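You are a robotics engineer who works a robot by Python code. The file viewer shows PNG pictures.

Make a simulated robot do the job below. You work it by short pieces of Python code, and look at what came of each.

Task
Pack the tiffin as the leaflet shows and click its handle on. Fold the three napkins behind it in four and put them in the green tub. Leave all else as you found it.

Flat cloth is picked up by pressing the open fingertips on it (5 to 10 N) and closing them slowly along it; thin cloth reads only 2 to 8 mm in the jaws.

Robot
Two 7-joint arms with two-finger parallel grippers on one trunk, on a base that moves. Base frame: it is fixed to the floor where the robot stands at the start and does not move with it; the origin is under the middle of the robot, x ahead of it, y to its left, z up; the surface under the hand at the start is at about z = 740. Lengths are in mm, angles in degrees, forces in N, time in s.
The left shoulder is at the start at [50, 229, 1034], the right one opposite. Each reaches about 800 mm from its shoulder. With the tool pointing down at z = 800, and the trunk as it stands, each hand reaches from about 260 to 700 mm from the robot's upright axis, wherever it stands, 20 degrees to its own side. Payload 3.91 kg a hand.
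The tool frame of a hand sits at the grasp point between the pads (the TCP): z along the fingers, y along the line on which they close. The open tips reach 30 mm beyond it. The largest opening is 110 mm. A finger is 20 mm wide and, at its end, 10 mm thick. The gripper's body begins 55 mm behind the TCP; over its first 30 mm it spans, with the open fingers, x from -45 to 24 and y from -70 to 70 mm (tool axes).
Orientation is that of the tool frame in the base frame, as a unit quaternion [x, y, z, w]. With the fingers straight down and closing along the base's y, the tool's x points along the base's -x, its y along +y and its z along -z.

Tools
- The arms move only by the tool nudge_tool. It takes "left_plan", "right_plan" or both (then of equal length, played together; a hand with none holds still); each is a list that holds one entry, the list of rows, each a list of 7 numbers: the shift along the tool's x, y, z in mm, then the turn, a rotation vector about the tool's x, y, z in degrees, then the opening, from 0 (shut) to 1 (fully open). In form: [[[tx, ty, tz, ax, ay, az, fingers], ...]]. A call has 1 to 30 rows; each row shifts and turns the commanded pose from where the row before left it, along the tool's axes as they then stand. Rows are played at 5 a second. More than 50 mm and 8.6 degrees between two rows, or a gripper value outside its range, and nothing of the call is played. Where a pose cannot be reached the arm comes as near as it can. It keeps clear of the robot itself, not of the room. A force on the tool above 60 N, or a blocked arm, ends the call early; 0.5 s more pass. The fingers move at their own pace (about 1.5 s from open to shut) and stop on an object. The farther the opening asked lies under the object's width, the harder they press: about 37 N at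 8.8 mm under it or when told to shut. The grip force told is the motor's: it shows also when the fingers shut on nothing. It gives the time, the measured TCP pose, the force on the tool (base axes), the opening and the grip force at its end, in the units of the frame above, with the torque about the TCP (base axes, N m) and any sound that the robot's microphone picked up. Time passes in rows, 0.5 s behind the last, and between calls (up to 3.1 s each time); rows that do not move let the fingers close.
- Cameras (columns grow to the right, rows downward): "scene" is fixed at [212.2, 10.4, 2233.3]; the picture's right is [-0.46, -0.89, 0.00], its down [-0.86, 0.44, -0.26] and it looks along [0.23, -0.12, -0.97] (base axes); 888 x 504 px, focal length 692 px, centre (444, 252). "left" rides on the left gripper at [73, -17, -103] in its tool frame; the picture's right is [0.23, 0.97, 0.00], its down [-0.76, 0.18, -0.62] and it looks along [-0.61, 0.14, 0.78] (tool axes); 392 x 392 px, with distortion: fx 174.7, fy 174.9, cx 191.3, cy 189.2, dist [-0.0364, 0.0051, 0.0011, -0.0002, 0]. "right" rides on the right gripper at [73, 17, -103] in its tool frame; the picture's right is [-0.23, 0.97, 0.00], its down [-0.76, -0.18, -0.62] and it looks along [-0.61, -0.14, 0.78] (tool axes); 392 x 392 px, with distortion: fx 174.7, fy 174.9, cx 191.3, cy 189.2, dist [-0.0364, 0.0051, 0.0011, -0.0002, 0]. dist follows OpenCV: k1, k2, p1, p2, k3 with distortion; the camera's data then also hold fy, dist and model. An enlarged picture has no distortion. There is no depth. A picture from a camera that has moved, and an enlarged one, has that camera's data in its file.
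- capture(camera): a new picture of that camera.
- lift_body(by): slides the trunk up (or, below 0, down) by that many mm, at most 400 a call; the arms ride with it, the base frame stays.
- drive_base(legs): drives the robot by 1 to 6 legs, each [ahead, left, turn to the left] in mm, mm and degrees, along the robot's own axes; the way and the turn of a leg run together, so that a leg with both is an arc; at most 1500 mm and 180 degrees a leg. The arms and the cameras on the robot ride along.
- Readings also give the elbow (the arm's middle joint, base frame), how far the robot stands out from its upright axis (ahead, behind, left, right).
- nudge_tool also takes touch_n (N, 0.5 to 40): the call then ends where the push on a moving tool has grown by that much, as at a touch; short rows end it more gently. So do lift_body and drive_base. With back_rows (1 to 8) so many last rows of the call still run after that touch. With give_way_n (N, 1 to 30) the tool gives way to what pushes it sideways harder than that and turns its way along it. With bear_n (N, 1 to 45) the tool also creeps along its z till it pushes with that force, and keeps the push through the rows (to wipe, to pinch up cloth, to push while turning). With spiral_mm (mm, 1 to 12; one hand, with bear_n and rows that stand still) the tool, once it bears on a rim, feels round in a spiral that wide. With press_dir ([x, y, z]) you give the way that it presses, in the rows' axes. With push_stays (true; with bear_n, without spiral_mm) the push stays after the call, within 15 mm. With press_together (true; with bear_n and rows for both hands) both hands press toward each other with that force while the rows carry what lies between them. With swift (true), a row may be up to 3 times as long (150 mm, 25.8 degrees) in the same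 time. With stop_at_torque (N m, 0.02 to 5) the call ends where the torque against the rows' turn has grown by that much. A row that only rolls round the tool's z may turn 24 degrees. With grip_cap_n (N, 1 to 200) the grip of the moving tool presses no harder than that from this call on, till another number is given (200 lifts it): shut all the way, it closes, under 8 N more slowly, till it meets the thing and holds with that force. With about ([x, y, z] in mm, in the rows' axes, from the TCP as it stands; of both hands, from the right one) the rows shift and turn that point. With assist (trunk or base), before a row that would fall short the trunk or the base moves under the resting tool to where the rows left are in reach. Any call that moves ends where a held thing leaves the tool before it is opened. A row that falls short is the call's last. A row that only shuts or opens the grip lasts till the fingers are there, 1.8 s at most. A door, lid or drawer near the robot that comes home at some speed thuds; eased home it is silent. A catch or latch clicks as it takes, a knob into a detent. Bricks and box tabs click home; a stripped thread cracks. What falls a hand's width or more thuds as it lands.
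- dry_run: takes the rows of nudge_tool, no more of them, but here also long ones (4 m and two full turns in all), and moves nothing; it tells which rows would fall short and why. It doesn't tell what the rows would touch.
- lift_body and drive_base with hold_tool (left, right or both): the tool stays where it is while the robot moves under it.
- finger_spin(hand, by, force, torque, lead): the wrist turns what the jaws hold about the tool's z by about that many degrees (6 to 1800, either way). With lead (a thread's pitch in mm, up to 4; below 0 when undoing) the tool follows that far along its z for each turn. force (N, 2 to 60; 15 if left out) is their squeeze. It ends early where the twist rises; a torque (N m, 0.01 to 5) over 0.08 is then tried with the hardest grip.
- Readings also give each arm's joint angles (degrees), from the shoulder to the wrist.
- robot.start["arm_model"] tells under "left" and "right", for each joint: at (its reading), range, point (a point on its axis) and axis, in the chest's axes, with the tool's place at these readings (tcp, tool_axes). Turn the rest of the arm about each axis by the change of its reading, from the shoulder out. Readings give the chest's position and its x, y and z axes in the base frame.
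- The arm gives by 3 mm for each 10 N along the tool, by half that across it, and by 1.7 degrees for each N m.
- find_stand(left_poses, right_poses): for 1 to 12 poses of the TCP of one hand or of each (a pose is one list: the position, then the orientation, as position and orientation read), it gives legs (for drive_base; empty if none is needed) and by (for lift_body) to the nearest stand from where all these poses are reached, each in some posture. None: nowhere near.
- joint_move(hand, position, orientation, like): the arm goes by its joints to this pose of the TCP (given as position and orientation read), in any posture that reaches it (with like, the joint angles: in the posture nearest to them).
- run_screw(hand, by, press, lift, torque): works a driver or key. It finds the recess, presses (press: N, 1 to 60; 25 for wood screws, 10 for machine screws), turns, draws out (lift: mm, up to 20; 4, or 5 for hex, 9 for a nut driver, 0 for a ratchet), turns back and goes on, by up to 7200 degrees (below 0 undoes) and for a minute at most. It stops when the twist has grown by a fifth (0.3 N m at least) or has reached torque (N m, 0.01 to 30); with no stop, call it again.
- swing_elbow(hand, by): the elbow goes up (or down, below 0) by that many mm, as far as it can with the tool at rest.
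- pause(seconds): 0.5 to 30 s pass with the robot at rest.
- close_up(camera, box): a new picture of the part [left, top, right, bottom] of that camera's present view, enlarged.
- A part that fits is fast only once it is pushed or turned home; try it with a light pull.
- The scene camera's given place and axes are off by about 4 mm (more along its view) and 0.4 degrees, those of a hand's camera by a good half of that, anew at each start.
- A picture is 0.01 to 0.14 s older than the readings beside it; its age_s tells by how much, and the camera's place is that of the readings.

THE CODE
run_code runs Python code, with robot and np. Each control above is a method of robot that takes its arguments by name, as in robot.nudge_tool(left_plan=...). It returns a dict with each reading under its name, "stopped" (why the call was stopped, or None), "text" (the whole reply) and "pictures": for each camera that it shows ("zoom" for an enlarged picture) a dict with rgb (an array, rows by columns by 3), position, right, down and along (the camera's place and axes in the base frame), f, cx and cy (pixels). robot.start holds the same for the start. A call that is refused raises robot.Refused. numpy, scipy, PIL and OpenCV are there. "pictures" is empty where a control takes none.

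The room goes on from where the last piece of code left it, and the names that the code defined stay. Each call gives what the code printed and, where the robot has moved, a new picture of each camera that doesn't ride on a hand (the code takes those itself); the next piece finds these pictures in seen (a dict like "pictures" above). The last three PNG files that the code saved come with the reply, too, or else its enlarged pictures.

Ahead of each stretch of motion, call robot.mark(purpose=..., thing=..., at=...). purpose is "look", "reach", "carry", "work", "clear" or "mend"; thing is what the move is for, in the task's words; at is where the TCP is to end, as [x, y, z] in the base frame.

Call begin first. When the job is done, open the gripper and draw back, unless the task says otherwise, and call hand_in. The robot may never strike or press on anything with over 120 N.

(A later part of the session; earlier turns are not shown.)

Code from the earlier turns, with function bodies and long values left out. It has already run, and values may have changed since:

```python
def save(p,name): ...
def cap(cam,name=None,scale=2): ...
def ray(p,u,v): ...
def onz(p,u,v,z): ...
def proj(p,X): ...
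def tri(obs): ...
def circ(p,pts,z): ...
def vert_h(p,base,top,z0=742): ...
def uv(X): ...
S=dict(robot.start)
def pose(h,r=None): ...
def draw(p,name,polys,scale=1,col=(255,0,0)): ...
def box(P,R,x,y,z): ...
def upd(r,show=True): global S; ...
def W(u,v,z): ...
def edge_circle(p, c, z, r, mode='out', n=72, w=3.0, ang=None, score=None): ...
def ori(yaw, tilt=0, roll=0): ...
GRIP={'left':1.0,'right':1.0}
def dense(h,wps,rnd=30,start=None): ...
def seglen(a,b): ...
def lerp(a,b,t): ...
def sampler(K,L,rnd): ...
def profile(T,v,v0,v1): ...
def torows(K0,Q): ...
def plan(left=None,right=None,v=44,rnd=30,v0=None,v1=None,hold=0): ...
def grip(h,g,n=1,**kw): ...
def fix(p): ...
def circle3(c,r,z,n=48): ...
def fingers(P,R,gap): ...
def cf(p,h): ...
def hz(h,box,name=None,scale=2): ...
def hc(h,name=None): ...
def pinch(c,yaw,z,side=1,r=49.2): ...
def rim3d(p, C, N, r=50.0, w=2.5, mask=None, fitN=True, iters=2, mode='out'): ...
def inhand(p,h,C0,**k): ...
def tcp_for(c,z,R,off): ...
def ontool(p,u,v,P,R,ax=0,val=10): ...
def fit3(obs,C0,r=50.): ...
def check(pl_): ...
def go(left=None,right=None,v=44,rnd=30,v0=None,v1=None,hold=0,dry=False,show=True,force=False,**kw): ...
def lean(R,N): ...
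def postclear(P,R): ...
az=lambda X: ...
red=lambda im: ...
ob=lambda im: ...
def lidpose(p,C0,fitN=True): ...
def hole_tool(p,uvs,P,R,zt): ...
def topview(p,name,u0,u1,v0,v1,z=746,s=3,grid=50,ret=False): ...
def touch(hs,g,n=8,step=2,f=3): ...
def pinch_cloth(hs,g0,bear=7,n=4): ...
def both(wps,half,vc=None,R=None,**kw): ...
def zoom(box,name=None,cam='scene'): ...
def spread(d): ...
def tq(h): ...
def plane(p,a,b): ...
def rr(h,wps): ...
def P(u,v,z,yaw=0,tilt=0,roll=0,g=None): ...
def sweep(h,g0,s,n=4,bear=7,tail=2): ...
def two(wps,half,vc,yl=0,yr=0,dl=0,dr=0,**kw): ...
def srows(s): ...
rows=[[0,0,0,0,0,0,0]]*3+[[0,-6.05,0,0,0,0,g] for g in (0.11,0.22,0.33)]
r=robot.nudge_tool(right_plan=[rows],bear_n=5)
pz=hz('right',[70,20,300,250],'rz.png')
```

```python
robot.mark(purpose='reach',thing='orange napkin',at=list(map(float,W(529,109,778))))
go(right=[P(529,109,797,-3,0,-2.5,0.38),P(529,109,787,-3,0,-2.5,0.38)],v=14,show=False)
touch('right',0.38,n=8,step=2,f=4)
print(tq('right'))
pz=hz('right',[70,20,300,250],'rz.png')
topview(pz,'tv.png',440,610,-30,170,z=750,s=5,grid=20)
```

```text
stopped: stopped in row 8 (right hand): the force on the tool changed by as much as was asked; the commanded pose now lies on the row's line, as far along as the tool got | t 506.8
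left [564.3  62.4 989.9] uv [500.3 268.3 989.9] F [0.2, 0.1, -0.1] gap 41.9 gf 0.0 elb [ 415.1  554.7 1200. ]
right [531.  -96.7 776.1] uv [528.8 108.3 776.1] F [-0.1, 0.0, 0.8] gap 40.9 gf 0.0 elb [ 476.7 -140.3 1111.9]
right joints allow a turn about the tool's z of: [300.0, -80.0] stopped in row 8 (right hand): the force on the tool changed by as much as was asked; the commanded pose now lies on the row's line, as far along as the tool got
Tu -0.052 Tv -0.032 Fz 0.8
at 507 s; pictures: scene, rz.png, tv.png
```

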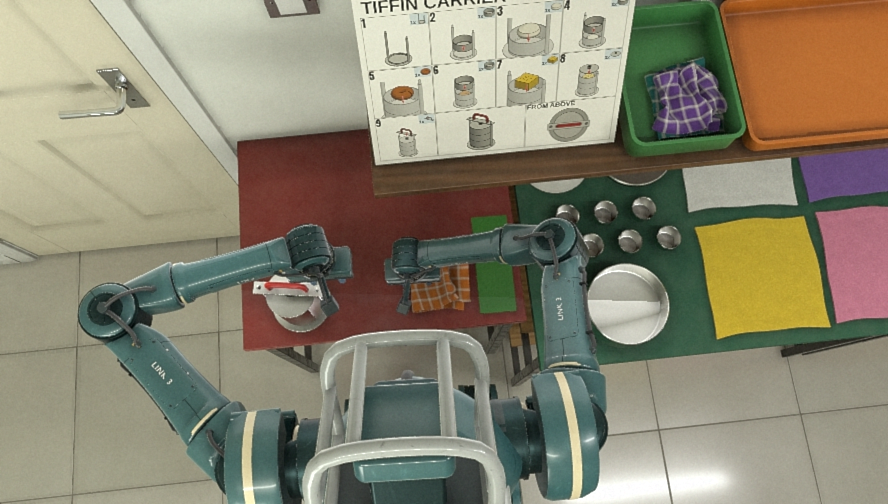

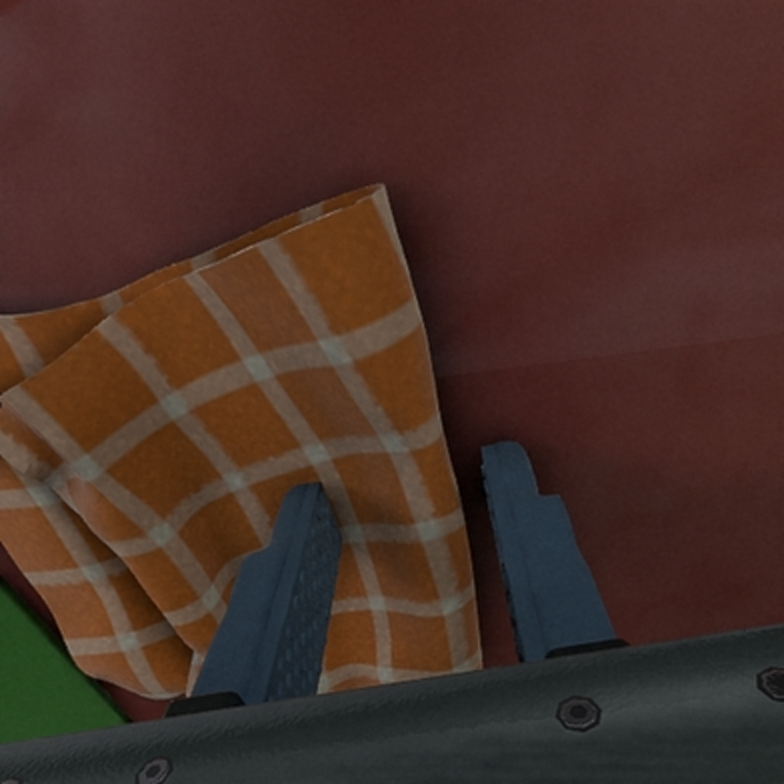

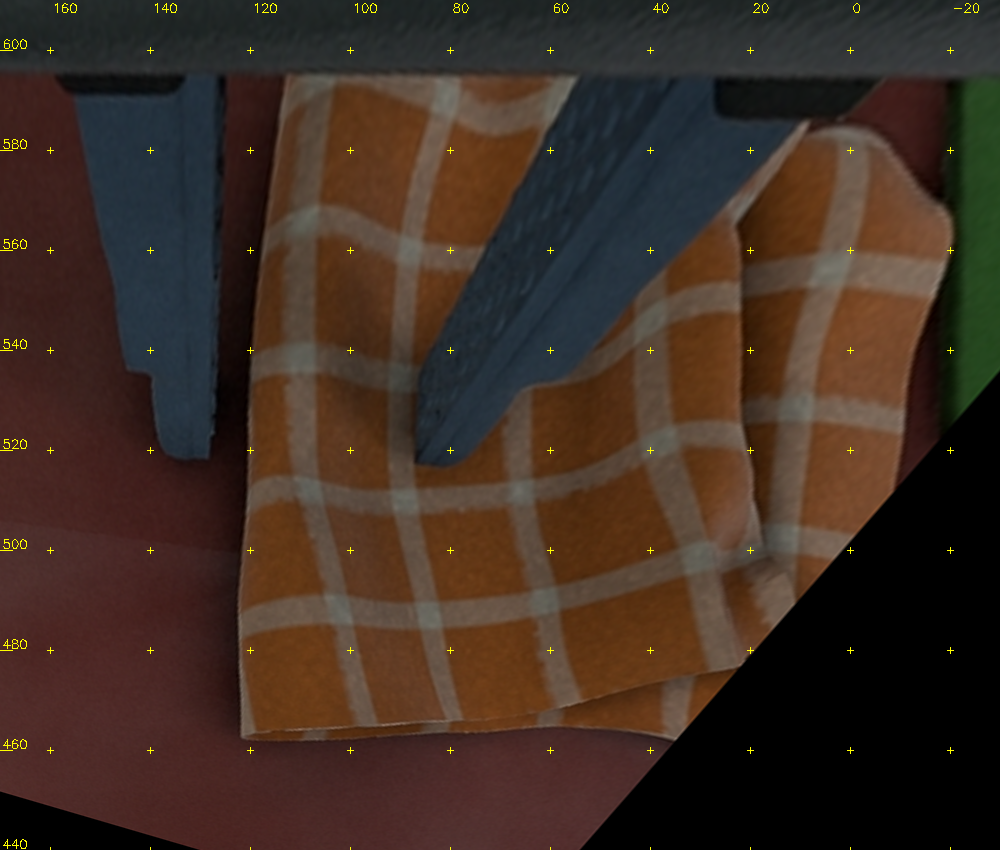

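```python
robot.mark(purpose='reach',thing='orange napkin',at=list(map(float,W(528,88,776))))
sweep('right',0.38,-1,n=6,bear=7,tail=3)
print(tq('right'))
pz=hz('right',[70,20,300,250],'rz.png')
pl=hz('left',[0,30,160,190],'lz.png')
topview(pz,'tv.png',440,610,-30,170,z=750,s=5,grid=20)
```

```text
stopped: None | t 509.2
left [564.   62.6 990.2] uv [500.  268.4 990.2] F [-0.1, 0.1, -0.2] gap 41.9 gf 0.0 elb [ 415.1  554.7 1200. ]
right [ 522.6 -114.   776.5] uv [527.4  89.1 776.5] F [0.4, 1.3, 7.7] gap 3.0 gf 33.8 elb [ 474.8 -159.3 1116. ]
right joints allow a turn about the tool's z of: [300.0, -80.0]
Tu -0.080 Tv 0.011 Fz 7.7
at 509 s; pictures: scene, rz.png, lz.png, tv.png
```

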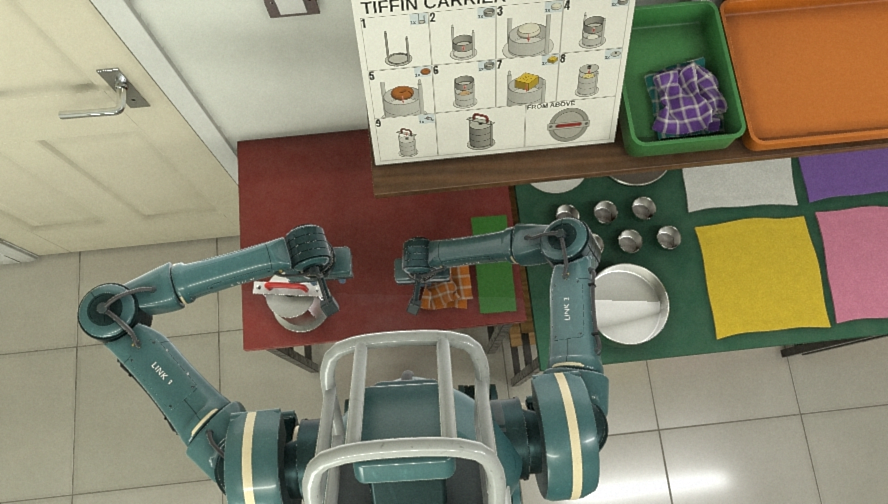

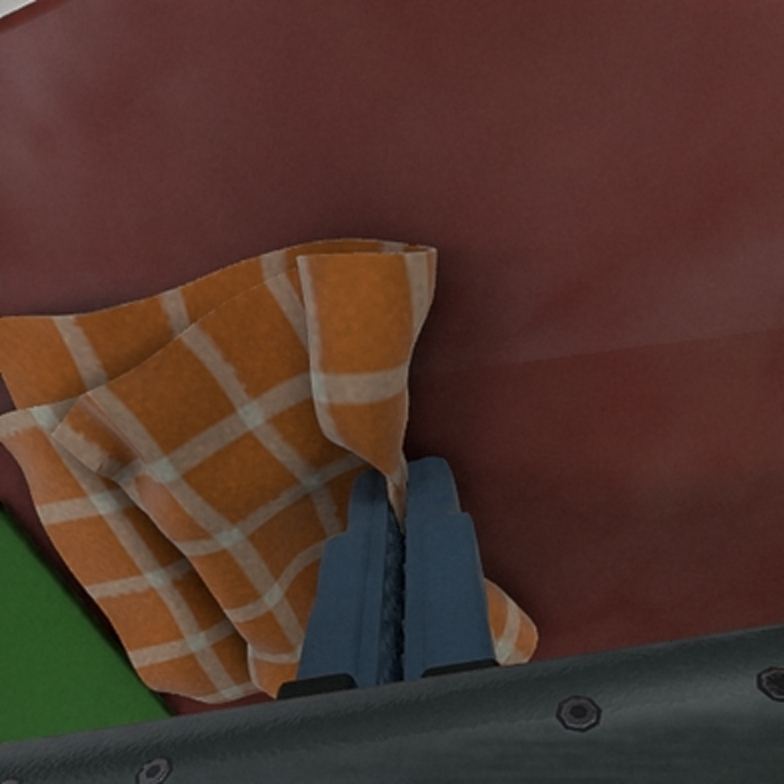

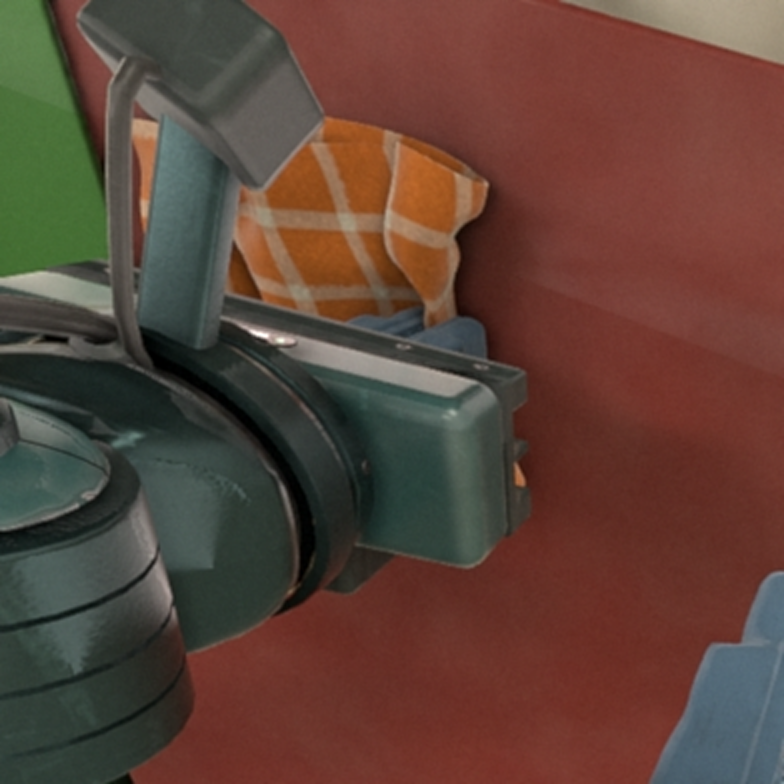

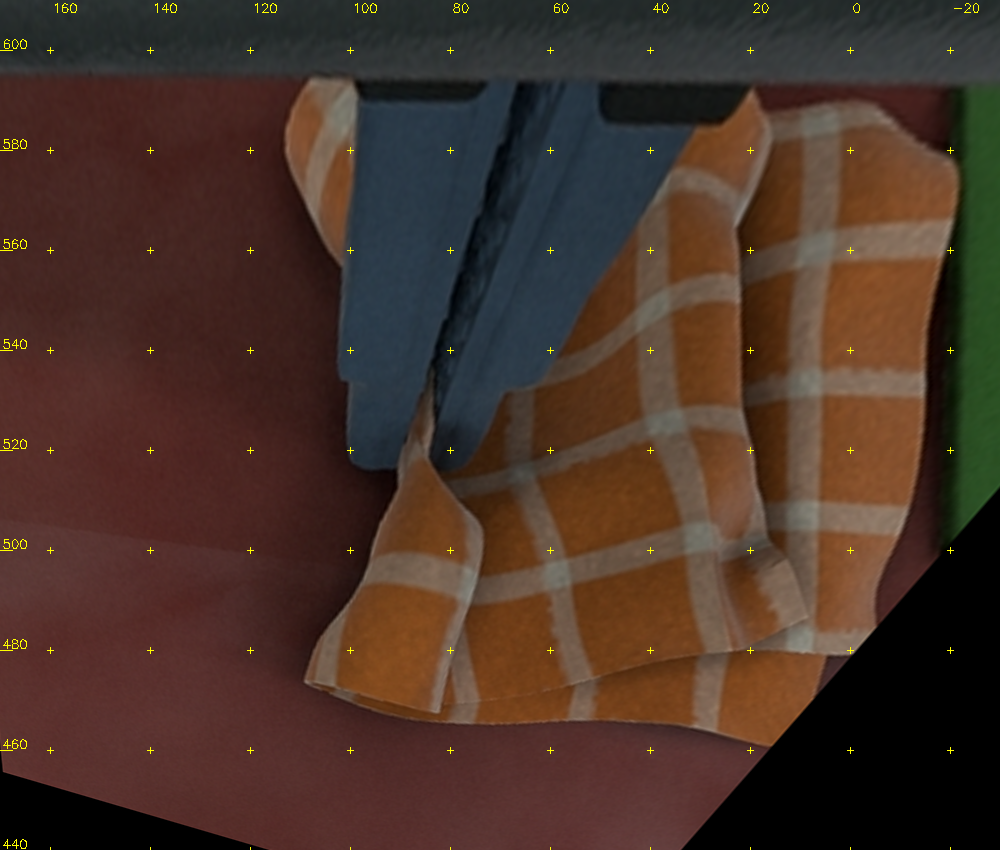

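```python
robot.mark(purpose='carry',thing='orange napkin',at=list(map(float,W(518,22,930))))
go(right=[P(527,87,797,-3,0,-2,0),P(524,66,835,-3,0,-1,0),P(520,40,875,-3,0,0,0),P(518,22,930,-4,0,0,0)],v=32)
pz=hz('right',[110,50,290,230],'rz.png')
pl=hz('left',[0,20,130,150],'lz.png')
ps=zoom([410,245,500,320],'z.png')
```

```text
stopped: None | t 511.2
left [564.4  62.4 990. ] uv [500.4 268.4 990. ] F [0.0, 0.3, -0.1] gap 41.9 gf 0.1 elb [ 415.1  554.7 1200. ]
right [ 487.8 -173.9  926.5] uv [517.5  20.6 926.5] F [-0.2, 0.1, -0.4] gap 3.0 gf 33.5 elb [ 448.6 -258.3 1206.1]
right joints allow a turn about the tool's z of: [270.0, -70.0]
at 512 s; pictures: scene, rz.png, lz.png, z.png
```

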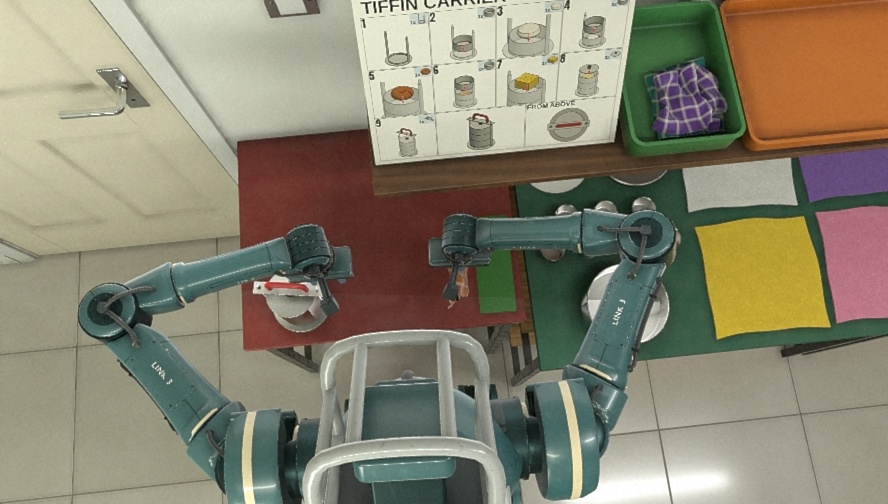

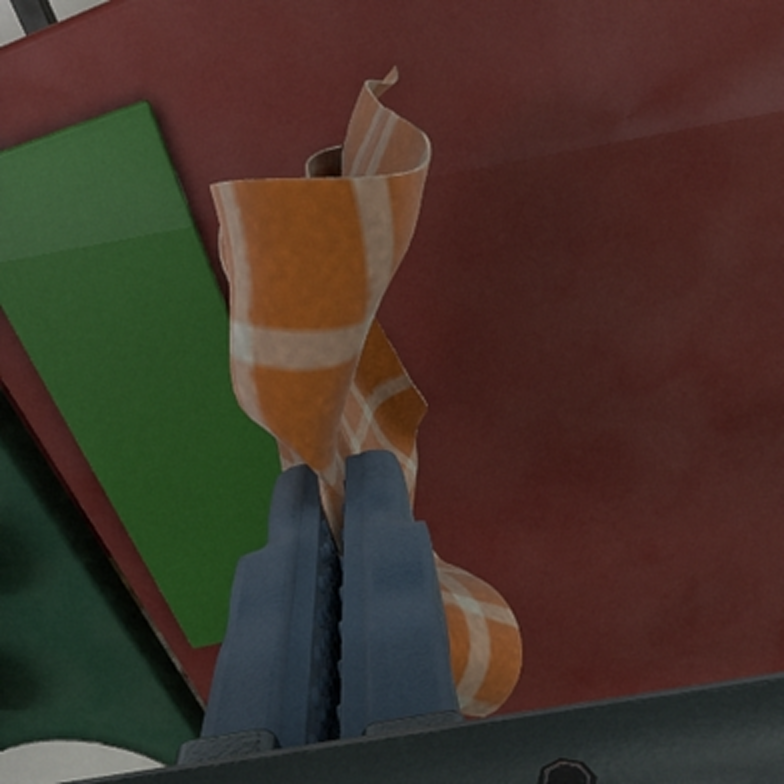

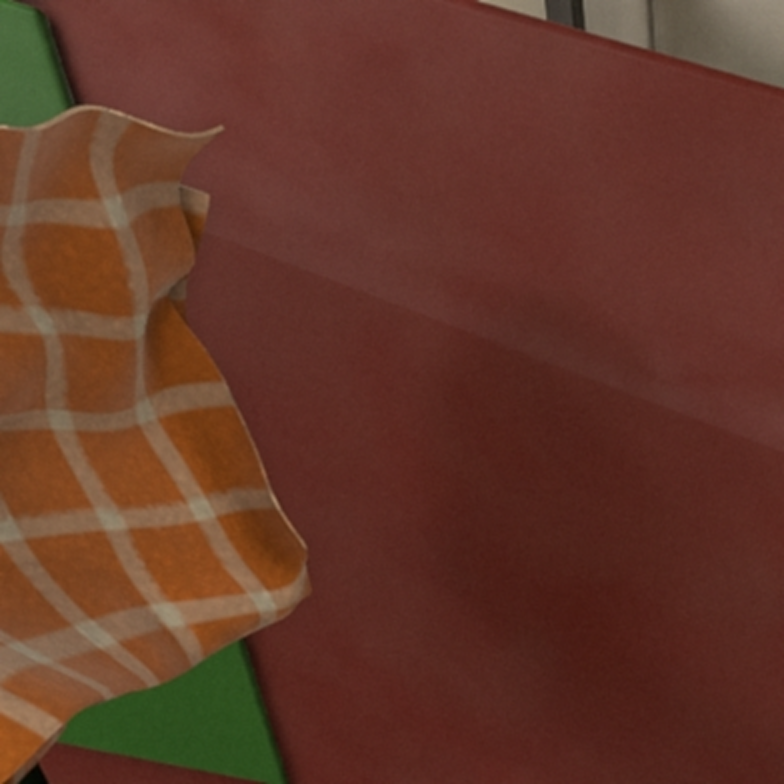

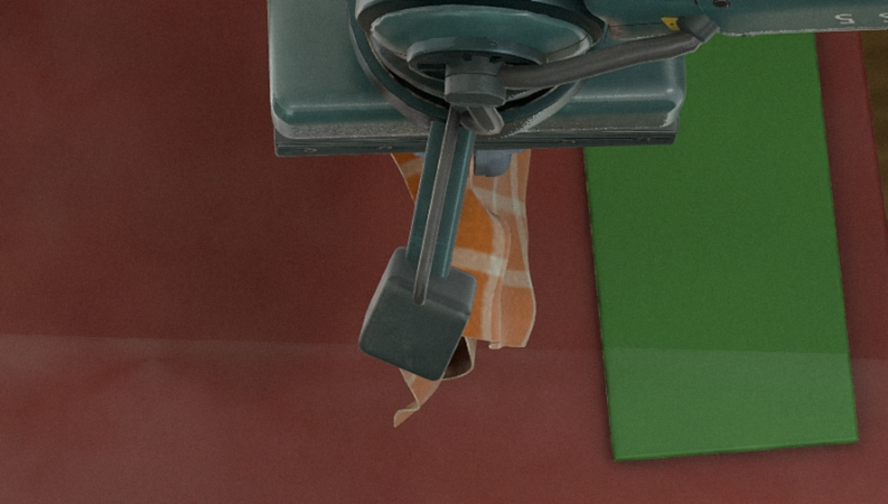

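```python
pz2=hz('right',[110,50,290,230],'rz.png')
X,e=tri([(pz,396/2,67/2),(pl,223/2,127/2),(ps,395,427)]); print('near',uv(X),e)
X,e=tri([(pz,428/2,405/2),(pl,306/2,548/2)]); print('far',uv(X),e)
pt=zoom([635,45,735,145],'z.png')
topview(pt,'tv.png',620,900,-480,-270,z=1130,s=4,grid=20)
```

```text
near [455.6  53.6 802.5] [2.7, 1.3, 2.7]
far [550.   38.2 790.7] [0.2, 0.2]
at 512 s; pictures: rz.png, z.png, tv.png
```

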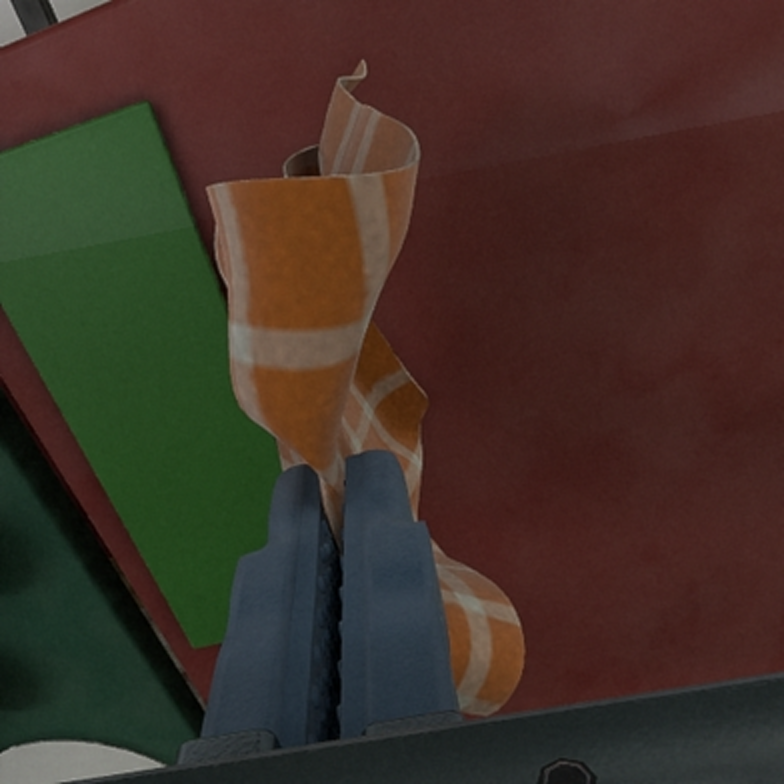

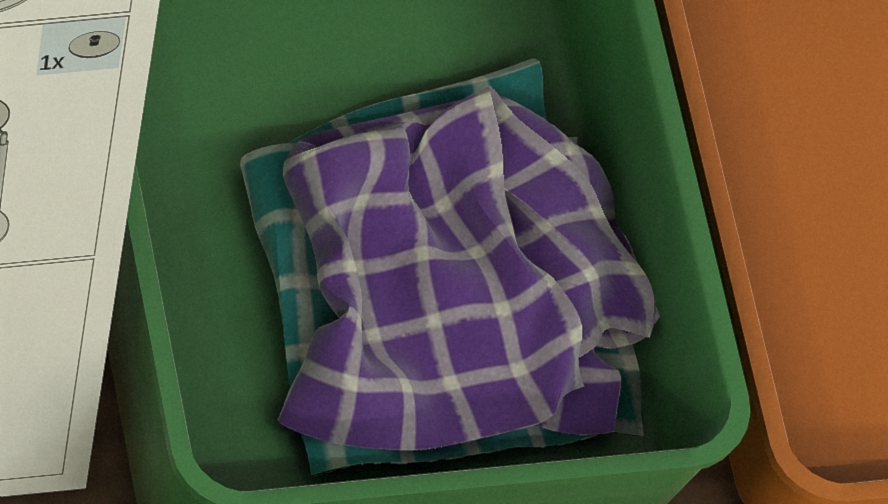

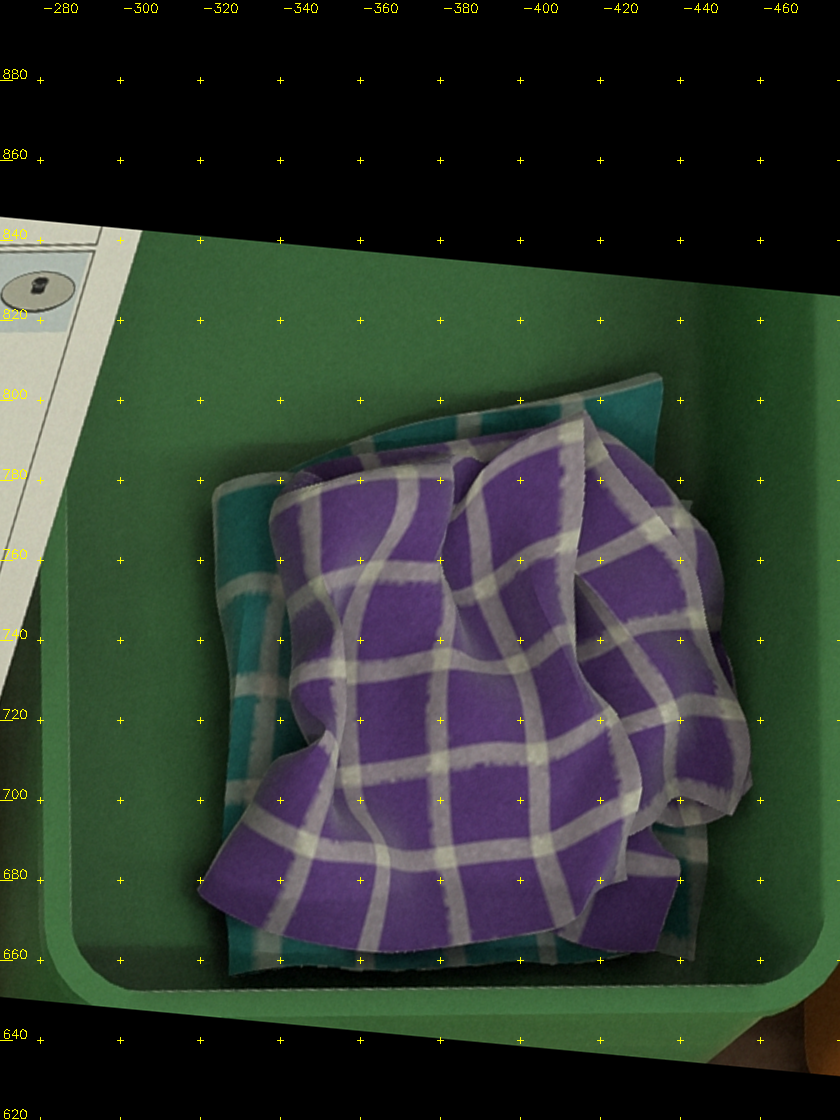

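```python
robot.mark(purpose='carry',thing='orange napkin',at=list(map(float,W(517.5,20.6,1010))))
r=robot.lift_body(by=84); upd(r)
print(r['chest position'] if 'chest position' in r else '', S['right_joint angles'])
pre=[P(515,-110,1200,-10),P(555,-325,1342,-30,5,-8),P(670,-362,1345,-30,13,-20)]
for yaw in (-25,-18,-10,0):
    wps=pre+[P(722,-352,1310,yaw,14,-16),P(724,-352,1280,yaw,14,-14),P(722,-385,1245,yaw,12,-12),P(720,-412,1205,yaw,10,-10),P(720,-424,1178,yaw,10,-10)]
    print(yaw); 
    try: print(rr('right',wps))
    except Exception as e: print('err',e)
```

```text
stopped: None | t 514.0
left [ 564.5   62.2 1073.7] uv [ 500.6  268.2 1073.7] F [-0.1, 0.5, -0.5] gap 41.9 gf 0.2 elb [ 415.2  554.9 1284.1]
right [ 488.1 -173.9 1009.9] uv [ 517.7   20.7 1009.9] F [0.4, 0.2, 0.0] gap 3.0 gf 33.9 elb [ 449.1 -257.2 1292. ]

[166.5, 68.5, 1278.6] [94.3, 33.5, -110.0, 113.5, -94.0, 72.5, -95.8]
-25
30 rows; every row is in reach
None
-18
30 rows; right hand would fall short: row 30 (row 30: joint 7 at its end (1 is at the shoulder); short by 4.0 mm and 0.0 degrees; another posture of the arm reaches the last pose; with assist the robot looks for a place from which the rows are in reach)
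None
-10
32 rows; right hand would fall short: row 14, 15, 16 (row 14: joint 7 at its end (1 is at the shoulder); short by 15.0 mm and 1.0 degrees; another posture of the arm reaches the last pose; with assist the robot looks for a place from which the rows are in reach)
None
0
34 rows; right hand would fall short: row 14, 15, 16, 17 (row 14: joint 7 at its end (1 is at the shoulder); short by 28.0 mm and 8.0 degrees; another posture of the arm reaches the last pose; with assist the robot looks for a place from which the rows are in reach)
None
at 514 s; pictures: scene
```

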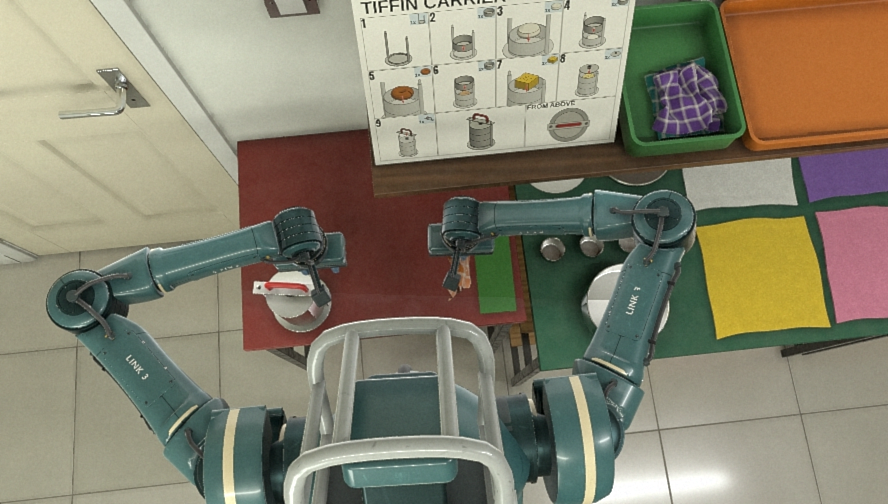

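```python
w=P(700,-395,1200,-90,0,25)
print([np.round(x,2) if hasattr(x,'shape') else x for x in w])
R=w[1]
d=lambda a:(uv(np.array(a)+W(0,0,0))).round(2)
Rm=R if hasattr(R,'shape') else R.as_matrix()
print('x',d(Rm[:,0]),'y',d(Rm[:,1]),'z',d(Rm[:,2]))
pre=[P(515,-110,1200,-25),P(550,-345,1335,-70,3,10),P(640,-392,1338,-88,4,22),P(735,-395,1320,-90,4,28)]
lay=[P(752,-395,1270,-90,4,28),P(735,-395,1232,-90,4,28),P(705,-395,1198,-90,3,28),P(690,-395,1176,-90,3,28)]
rr('right',pre)
rr('right',pre+lay)
```

```text
[array([ 502.2, -627.6, 1200. ]), array([[ 0.4,  0.8,  0.4],
       [ 0.9, -0.3, -0.2],
       [ 0. ,  0.4, -0.9]]), None]
x [0. 1. 0.] y [ 0.9 -0.   0.4] z [ 0.4 -0.  -0.9]
27 rows; every row is in reach
32 rows; every row is in reach
at 514 s; pictures: scene
```

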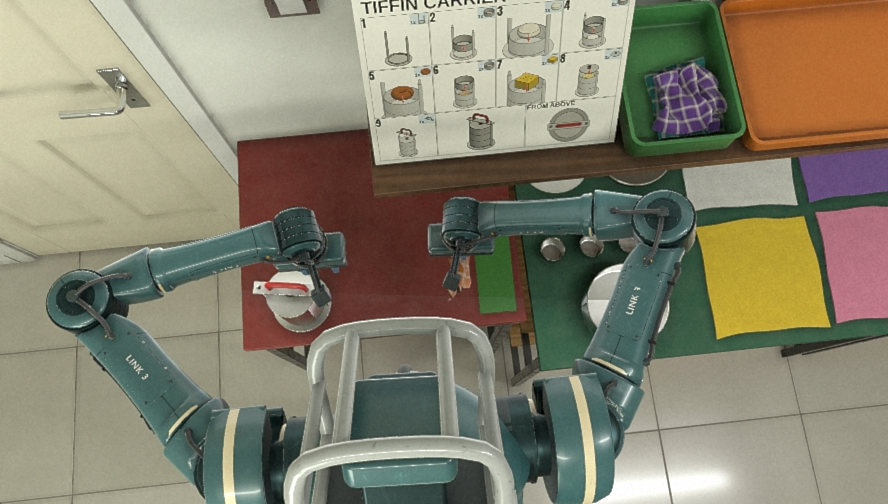

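```python
robot.mark(purpose='carry',thing='orange napkin',at=list(map(float,W(735,-395,1310))))
pre=[P(515,-110,1200,-25,0,0,0),P(550,-345,1335,-70,3,10,0),P(640,-392,1338,-88,4,22,0),P(735,-395,1310,-90,4,26,0)]
go(right=pre)
pz=hz('right',[90,30,310,250],'rz.png')
hc('right','r.png')
ps=zoom([590,20,790,170],'z.png')
```

```text
stopped: None | t 518.4
left [ 564.2   62.2 1073.8] uv [ 500.3  268.1 1073.8] F [0.0, 0.6, -0.5] gap 41.9 gf 0.1 elb [ 415.   554.9 1285.1]
right [ 531.8 -640.  1311.6] uv [ 732.1 -395.5 1311.6] F [0.0, 0.2, -0.7] gap 2.8 gf 33.1 elb [ 375.5 -325.5 1372. ]
right joints allow a turn about the tool's z of: [270.0, -70.0]
at 519 s; pictures: scene, rz.png, r.png, z.png
```

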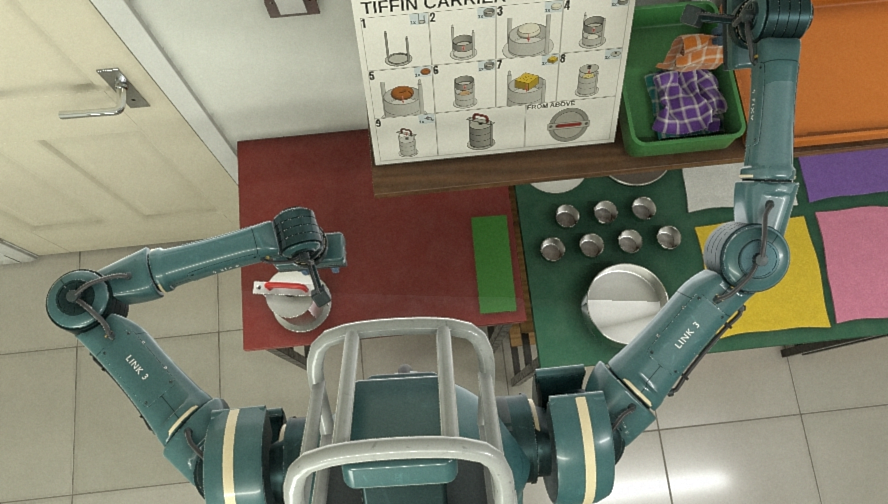

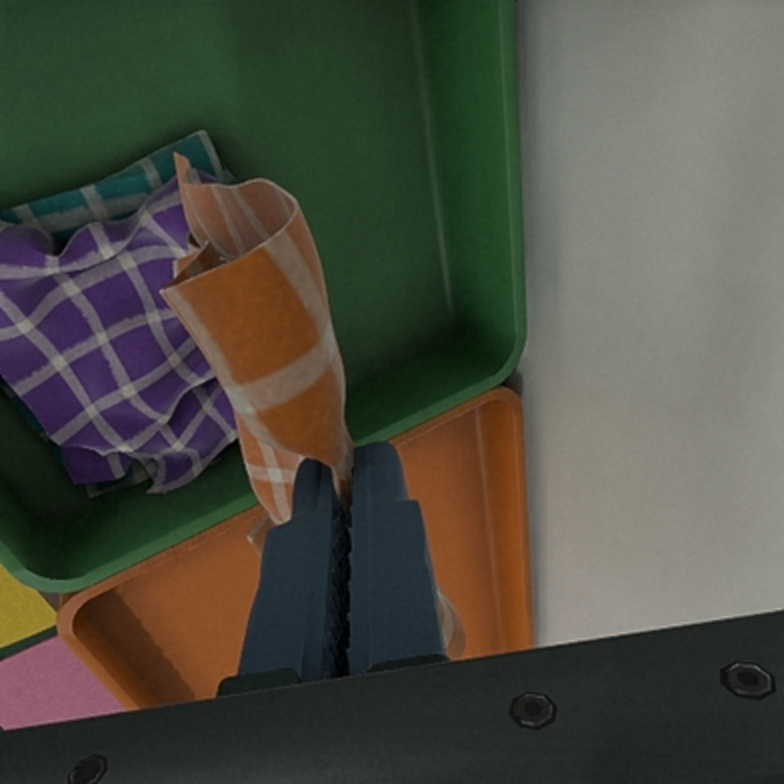

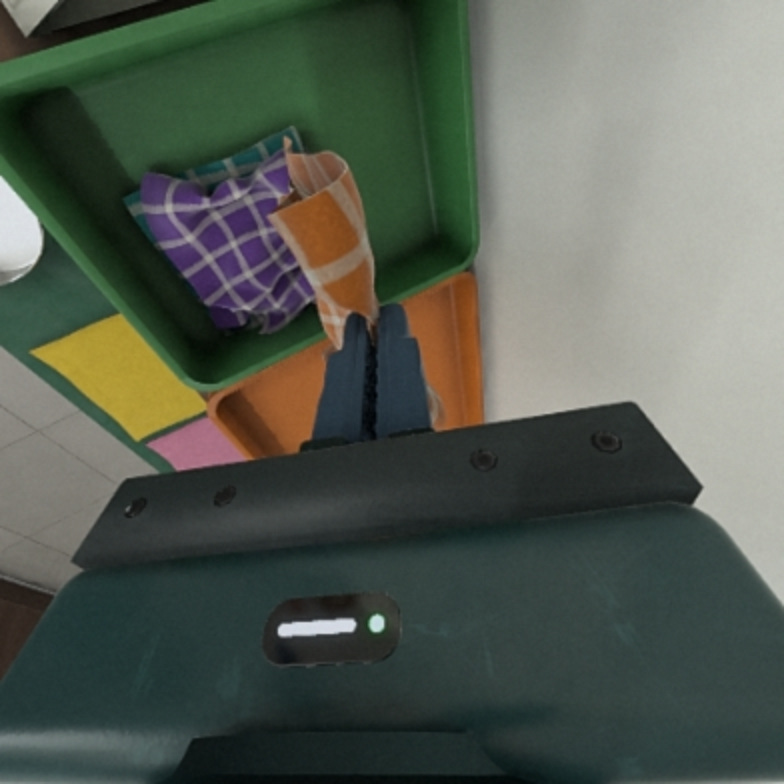

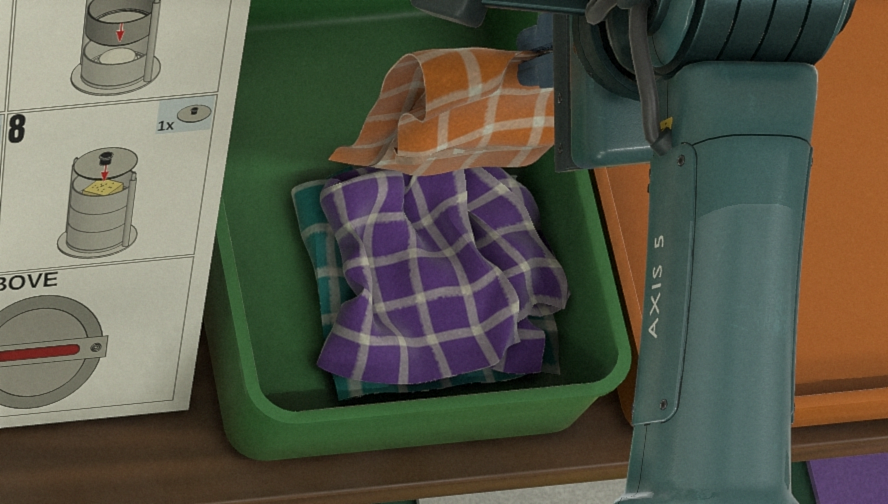

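```python
pz=hz('right',[50,50,200,200],'rz.png')
ps=zoom([640,25,745,140],'z.png')
```

```text
at 520 s; pictures: rz.png, z.png
```

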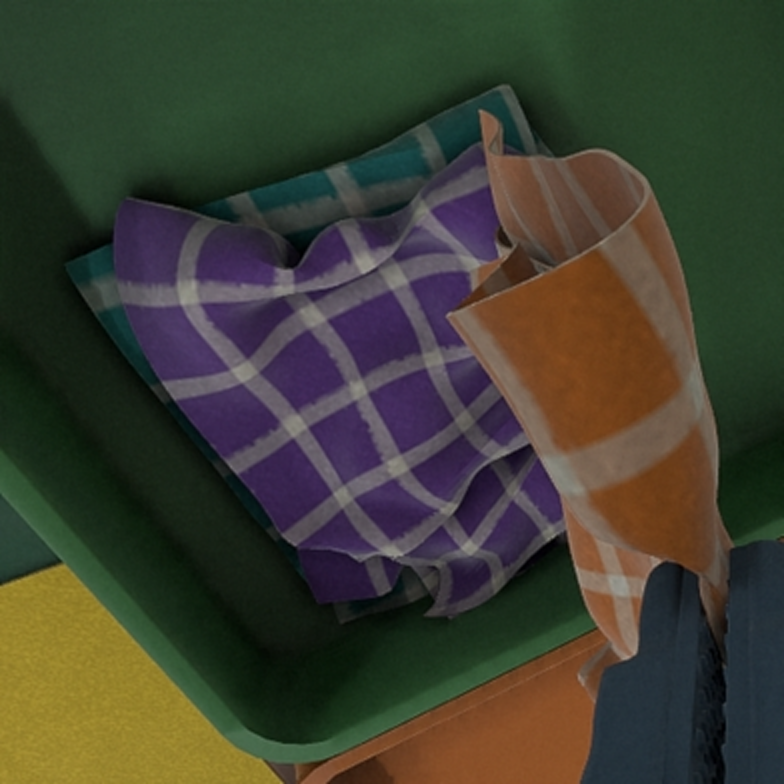

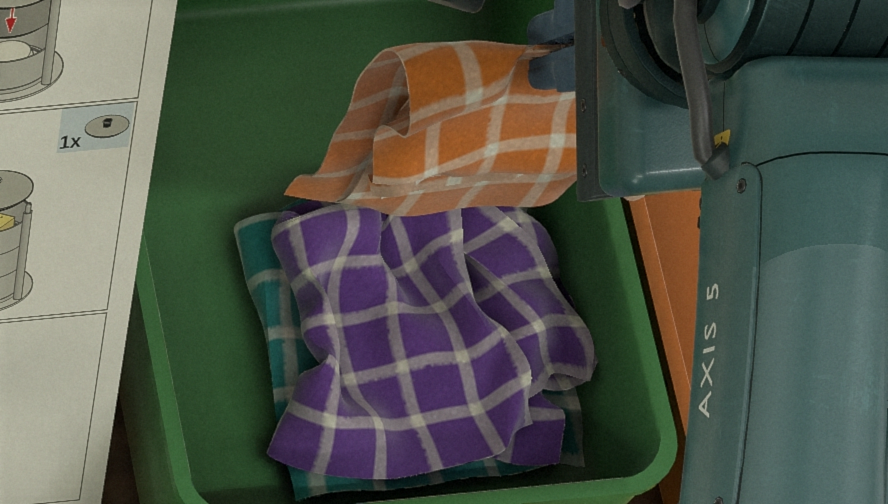

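```python
pts={'or_corner':((481,110),(284,195)),'or_foldcorner':((448,315),(409,134)),
'pur_frontleft':((128,198),(267,455)),'teal_backleft':((505,85),(236,228)),'teal_frontleft':((66,265),(297,500)),
'p1':((187,290),(330,418)),'p2':((245,373),(385,424)),'p3':((313,318),(350,378)),'p4':((357,392),(403,366)),'p5':((400,470),(462,355)),'p6':((432,358),(393,307)),'p7':((466,425),(441,306)),'p8':((345,495),(478,408)),'pr_corner':((447,616),(592,381))}
for k,(a,b) in pts.items():
    X,e=tri([(pz,a[0]/2,a[1]/2),(ps,*b)]); print(k,uv(X).round(),np.round(e,1))
```

```text
or_corner [ 758. -329. 1181.] [4.4 4.4]
or_foldcorner [ 723. -337. 1286.] [5. 5.]
pur_frontleft [ 680. -328. 1117.] [3.8 3.8]
teal_backleft [ 780. -331. 1118.] [3.8 3.8]
teal_frontleft [ 660. -336. 1119.] [3.8 3.8]
p1 [ 683. -346. 1142.] [3.7 3.7]
p2 [ 683. -369. 1134.] [2.5 2.5]
p3 [ 706. -363. 1128.] [4. 4.]
p4 [ 706. -382. 1135.] [3.8 3.8]
p5 [ 706. -403. 1142.] [3.7 3.7]
p6 [ 729. -379. 1142.] [3.6 3.6]
p7 [ 729. -400. 1140.] [3.6 3.6]
p8 [ 689. -409. 1130.] [2.5 2.5]
pr_corner [ 697. -457. 1131.] [3.3 3.3]
at 520 s; pictures: none, as the robot has not moved
```

```python
lay1=[P(768,-395,1292,-90,4,29,0),P(766,-395,1262,-90,4,29,0),P(740,-395,1243,-90,3,29,0),P(710,-395,1216,-90,2,29,0)]
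rr('right',lay1+[P(692,-395,1188,-90,1,28,0),P(687,-395,1176,-90,0,27,0)])
```

```text
9 rows; every row is in reach
at 520 s; pictures: scene
```

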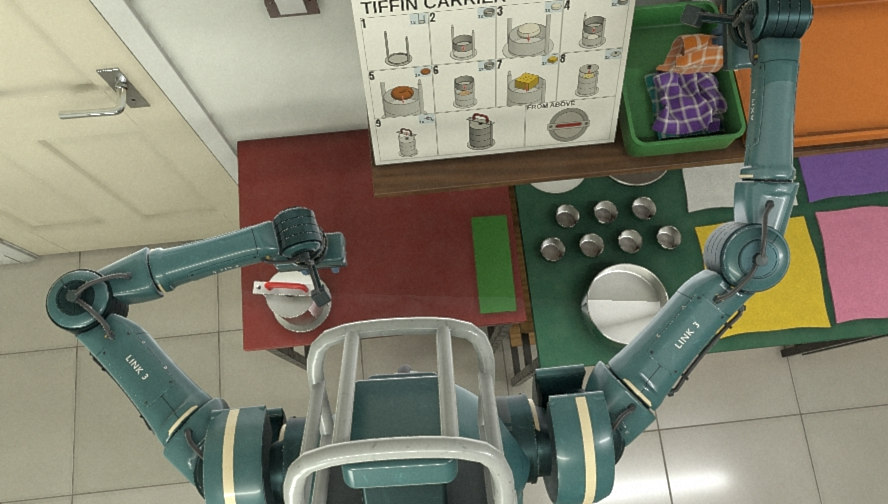

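```python
robot.mark(purpose='carry',thing='orange napkin',at=list(map(float,W(710,-395,1216))))
lay1=[P(770,-395,1292,-90,4,29,0),P(770,-395,1262,-90,4,29,0),P(742,-395,1243,-90,3,29,0),P(712,-395,1217,-90,2,29,0)]
go(right=lay1,v=20,rnd=15)
pz=hz('right',[80,40,300,260],'rz.png')
ps=zoom([640,35,745,150],'z.png')
```

```text
stopped: None | t 522.4
left [ 564.3   62.3 1073.8] uv [ 500.4  268.3 1073.8] F [-0.1, 0.3, -0.1] gap 41.9 gf 0.0 elb [ 415.   554.8 1283.9]
right [ 514.  -631.7 1217.4] uv [ 712.5 -394.4 1217.4] F [-0.4, 0.5, -0.5] gap 2.8 gf 32.9 elb [ 325.8 -373.3 1326.1]
right joints allow a turn about the tool's z of: [260.0, -80.0]
at 522 s; pictures: scene, rz.png, z.png
```

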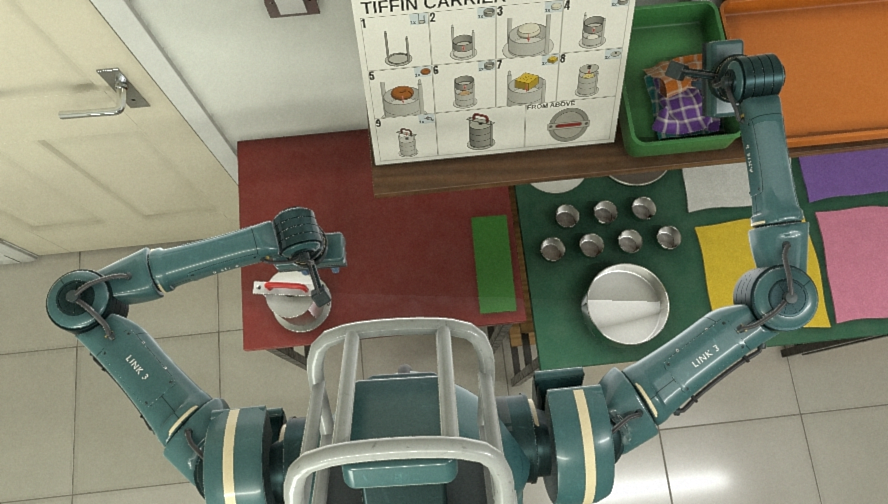

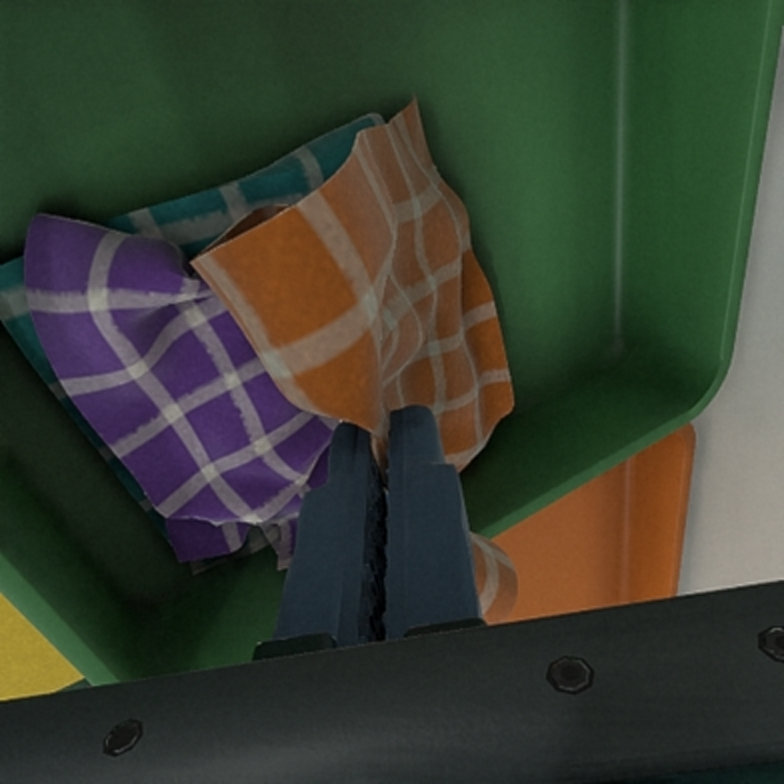

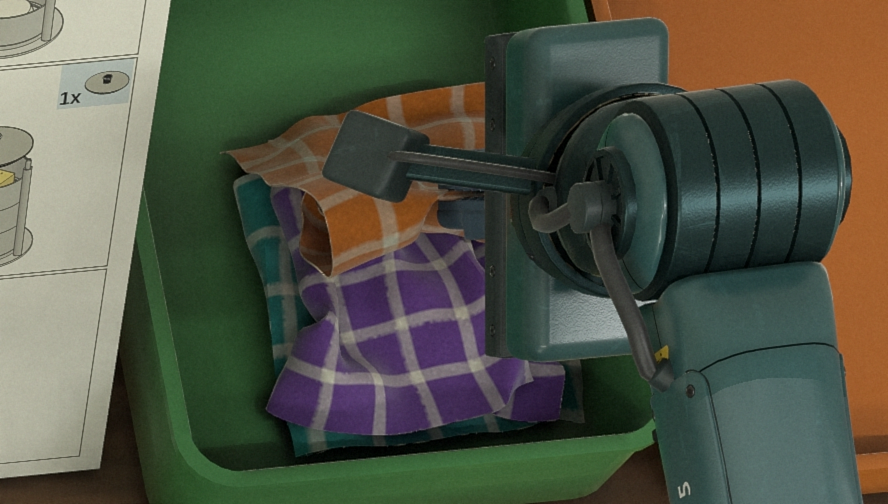

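```python
robot.mark(purpose='carry',thing='orange napkin',at=list(map(float,W(685,-394,1176))))
go(right=[P(693,-394,1194,-90,1,29,0),P(684,-394,1177,-90,0,29,0)],v=14,rnd=10,touch_n=4)
pz=hz('right',[80,40,300,260],'rz.png')
ps=zoom([640,45,745,160],'z.png')
```

```text
stopped: None | t 524.9
left [ 564.4   62.3 1073.8] uv [ 500.4  268.3 1073.8] F [-0.1, 0.6, -0.3] gap 41.9 gf 0.0 elb [ 415.   554.8 1283.9]
right [ 488.3 -620.6 1176.5] uv [ 684.5 -393.7 1176.5] F [0.0, 0.3, -0.8] gap 2.8 gf 34.0 elb [ 294.7 -390.3 1307. ]
right joints allow a turn about the tool's z of: [250.0, -80.0]
at 525 s; pictures: scene, rz.png, z.png
```

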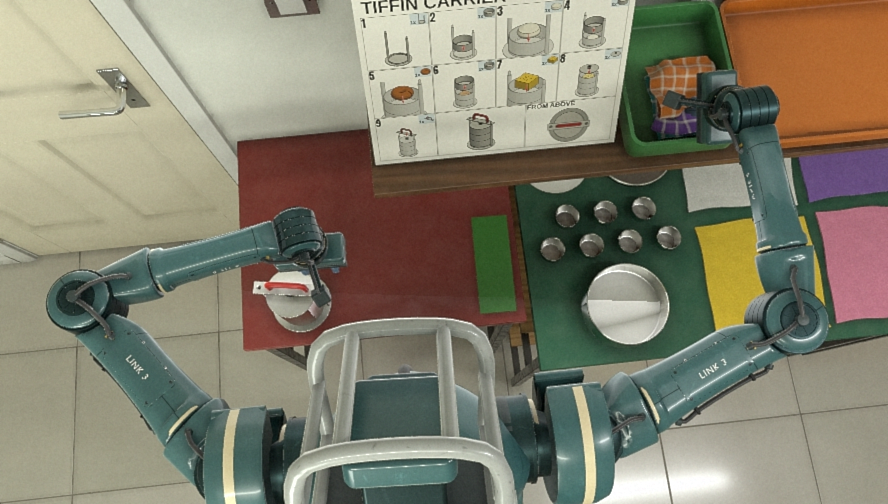

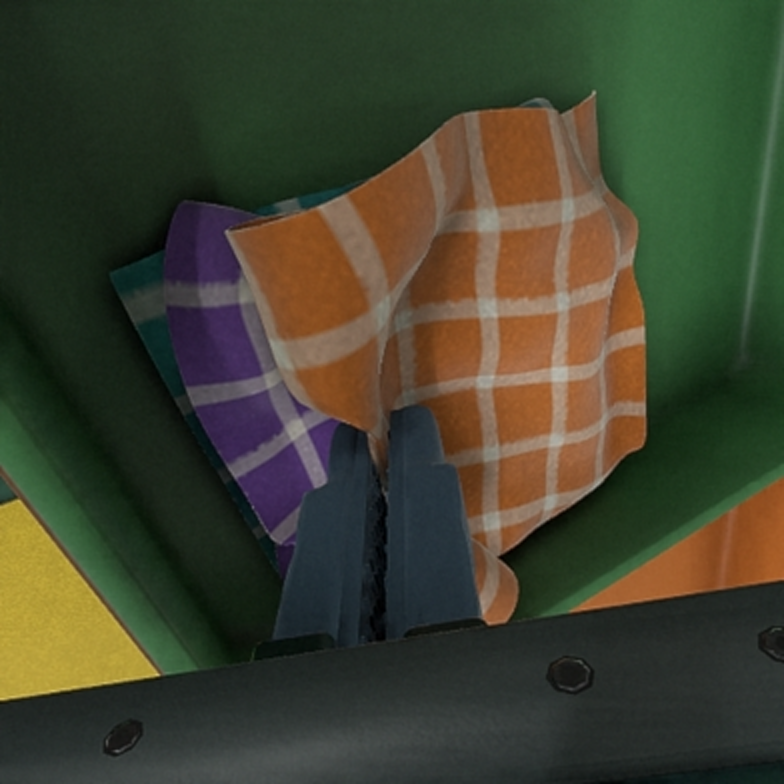

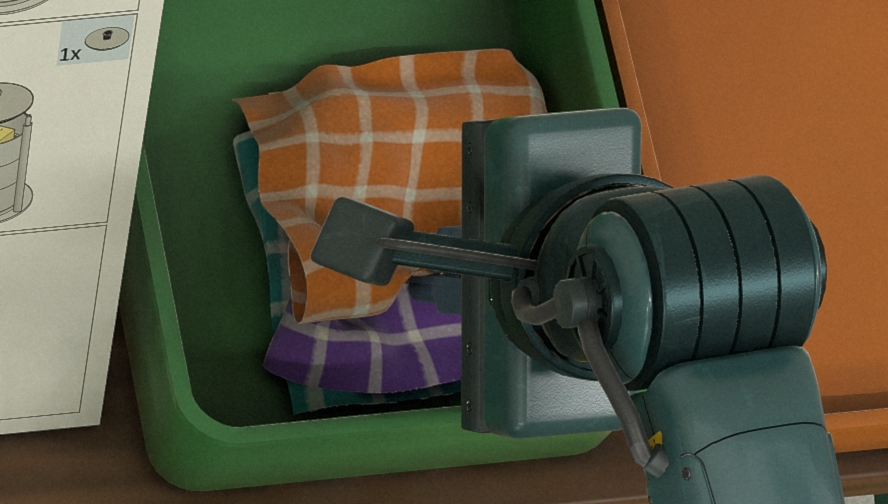

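```python
robot.mark(purpose='clear',thing='orange napkin',at=list(map(float,W(662,-394,1208))))
go(right=[P(682,-394,1180,-90,0,29,0.2)],v=4,show=False)
GRIP['right']=0.2
pz=hz('right',[80,40,300,260],'rz0.png')
go(right=[P(673,-394,1191,-90,0,29,0.22),P(660,-394,1210,-90,0,28,0.22)],v=12,rnd=10)
pz=hz('right',[80,40,300,260],'rz.png')
ps=zoom([640,45,745,160],'z.png')
```

```text
stopped: None | t 527.4
left [ 564.5   62.3 1073.7] uv [ 500.5  268.3 1073.7] F [0.0, 0.4, -0.3] gap 41.9 gf 0.1 elb [ 415.   554.8 1283.9]
right [ 464.8 -611.6 1210.2] uv [ 659.4 -394.1 1210.2] F [-0.2, 0.3, -0.3] gap 25.3 gf 0.1 elb [ 277.  -396.4 1310. ]
right joints allow a turn about the tool's z of: [250.0, -80.0]
at 527 s; pictures: scene, rz0.png, rz.png, z.png
```

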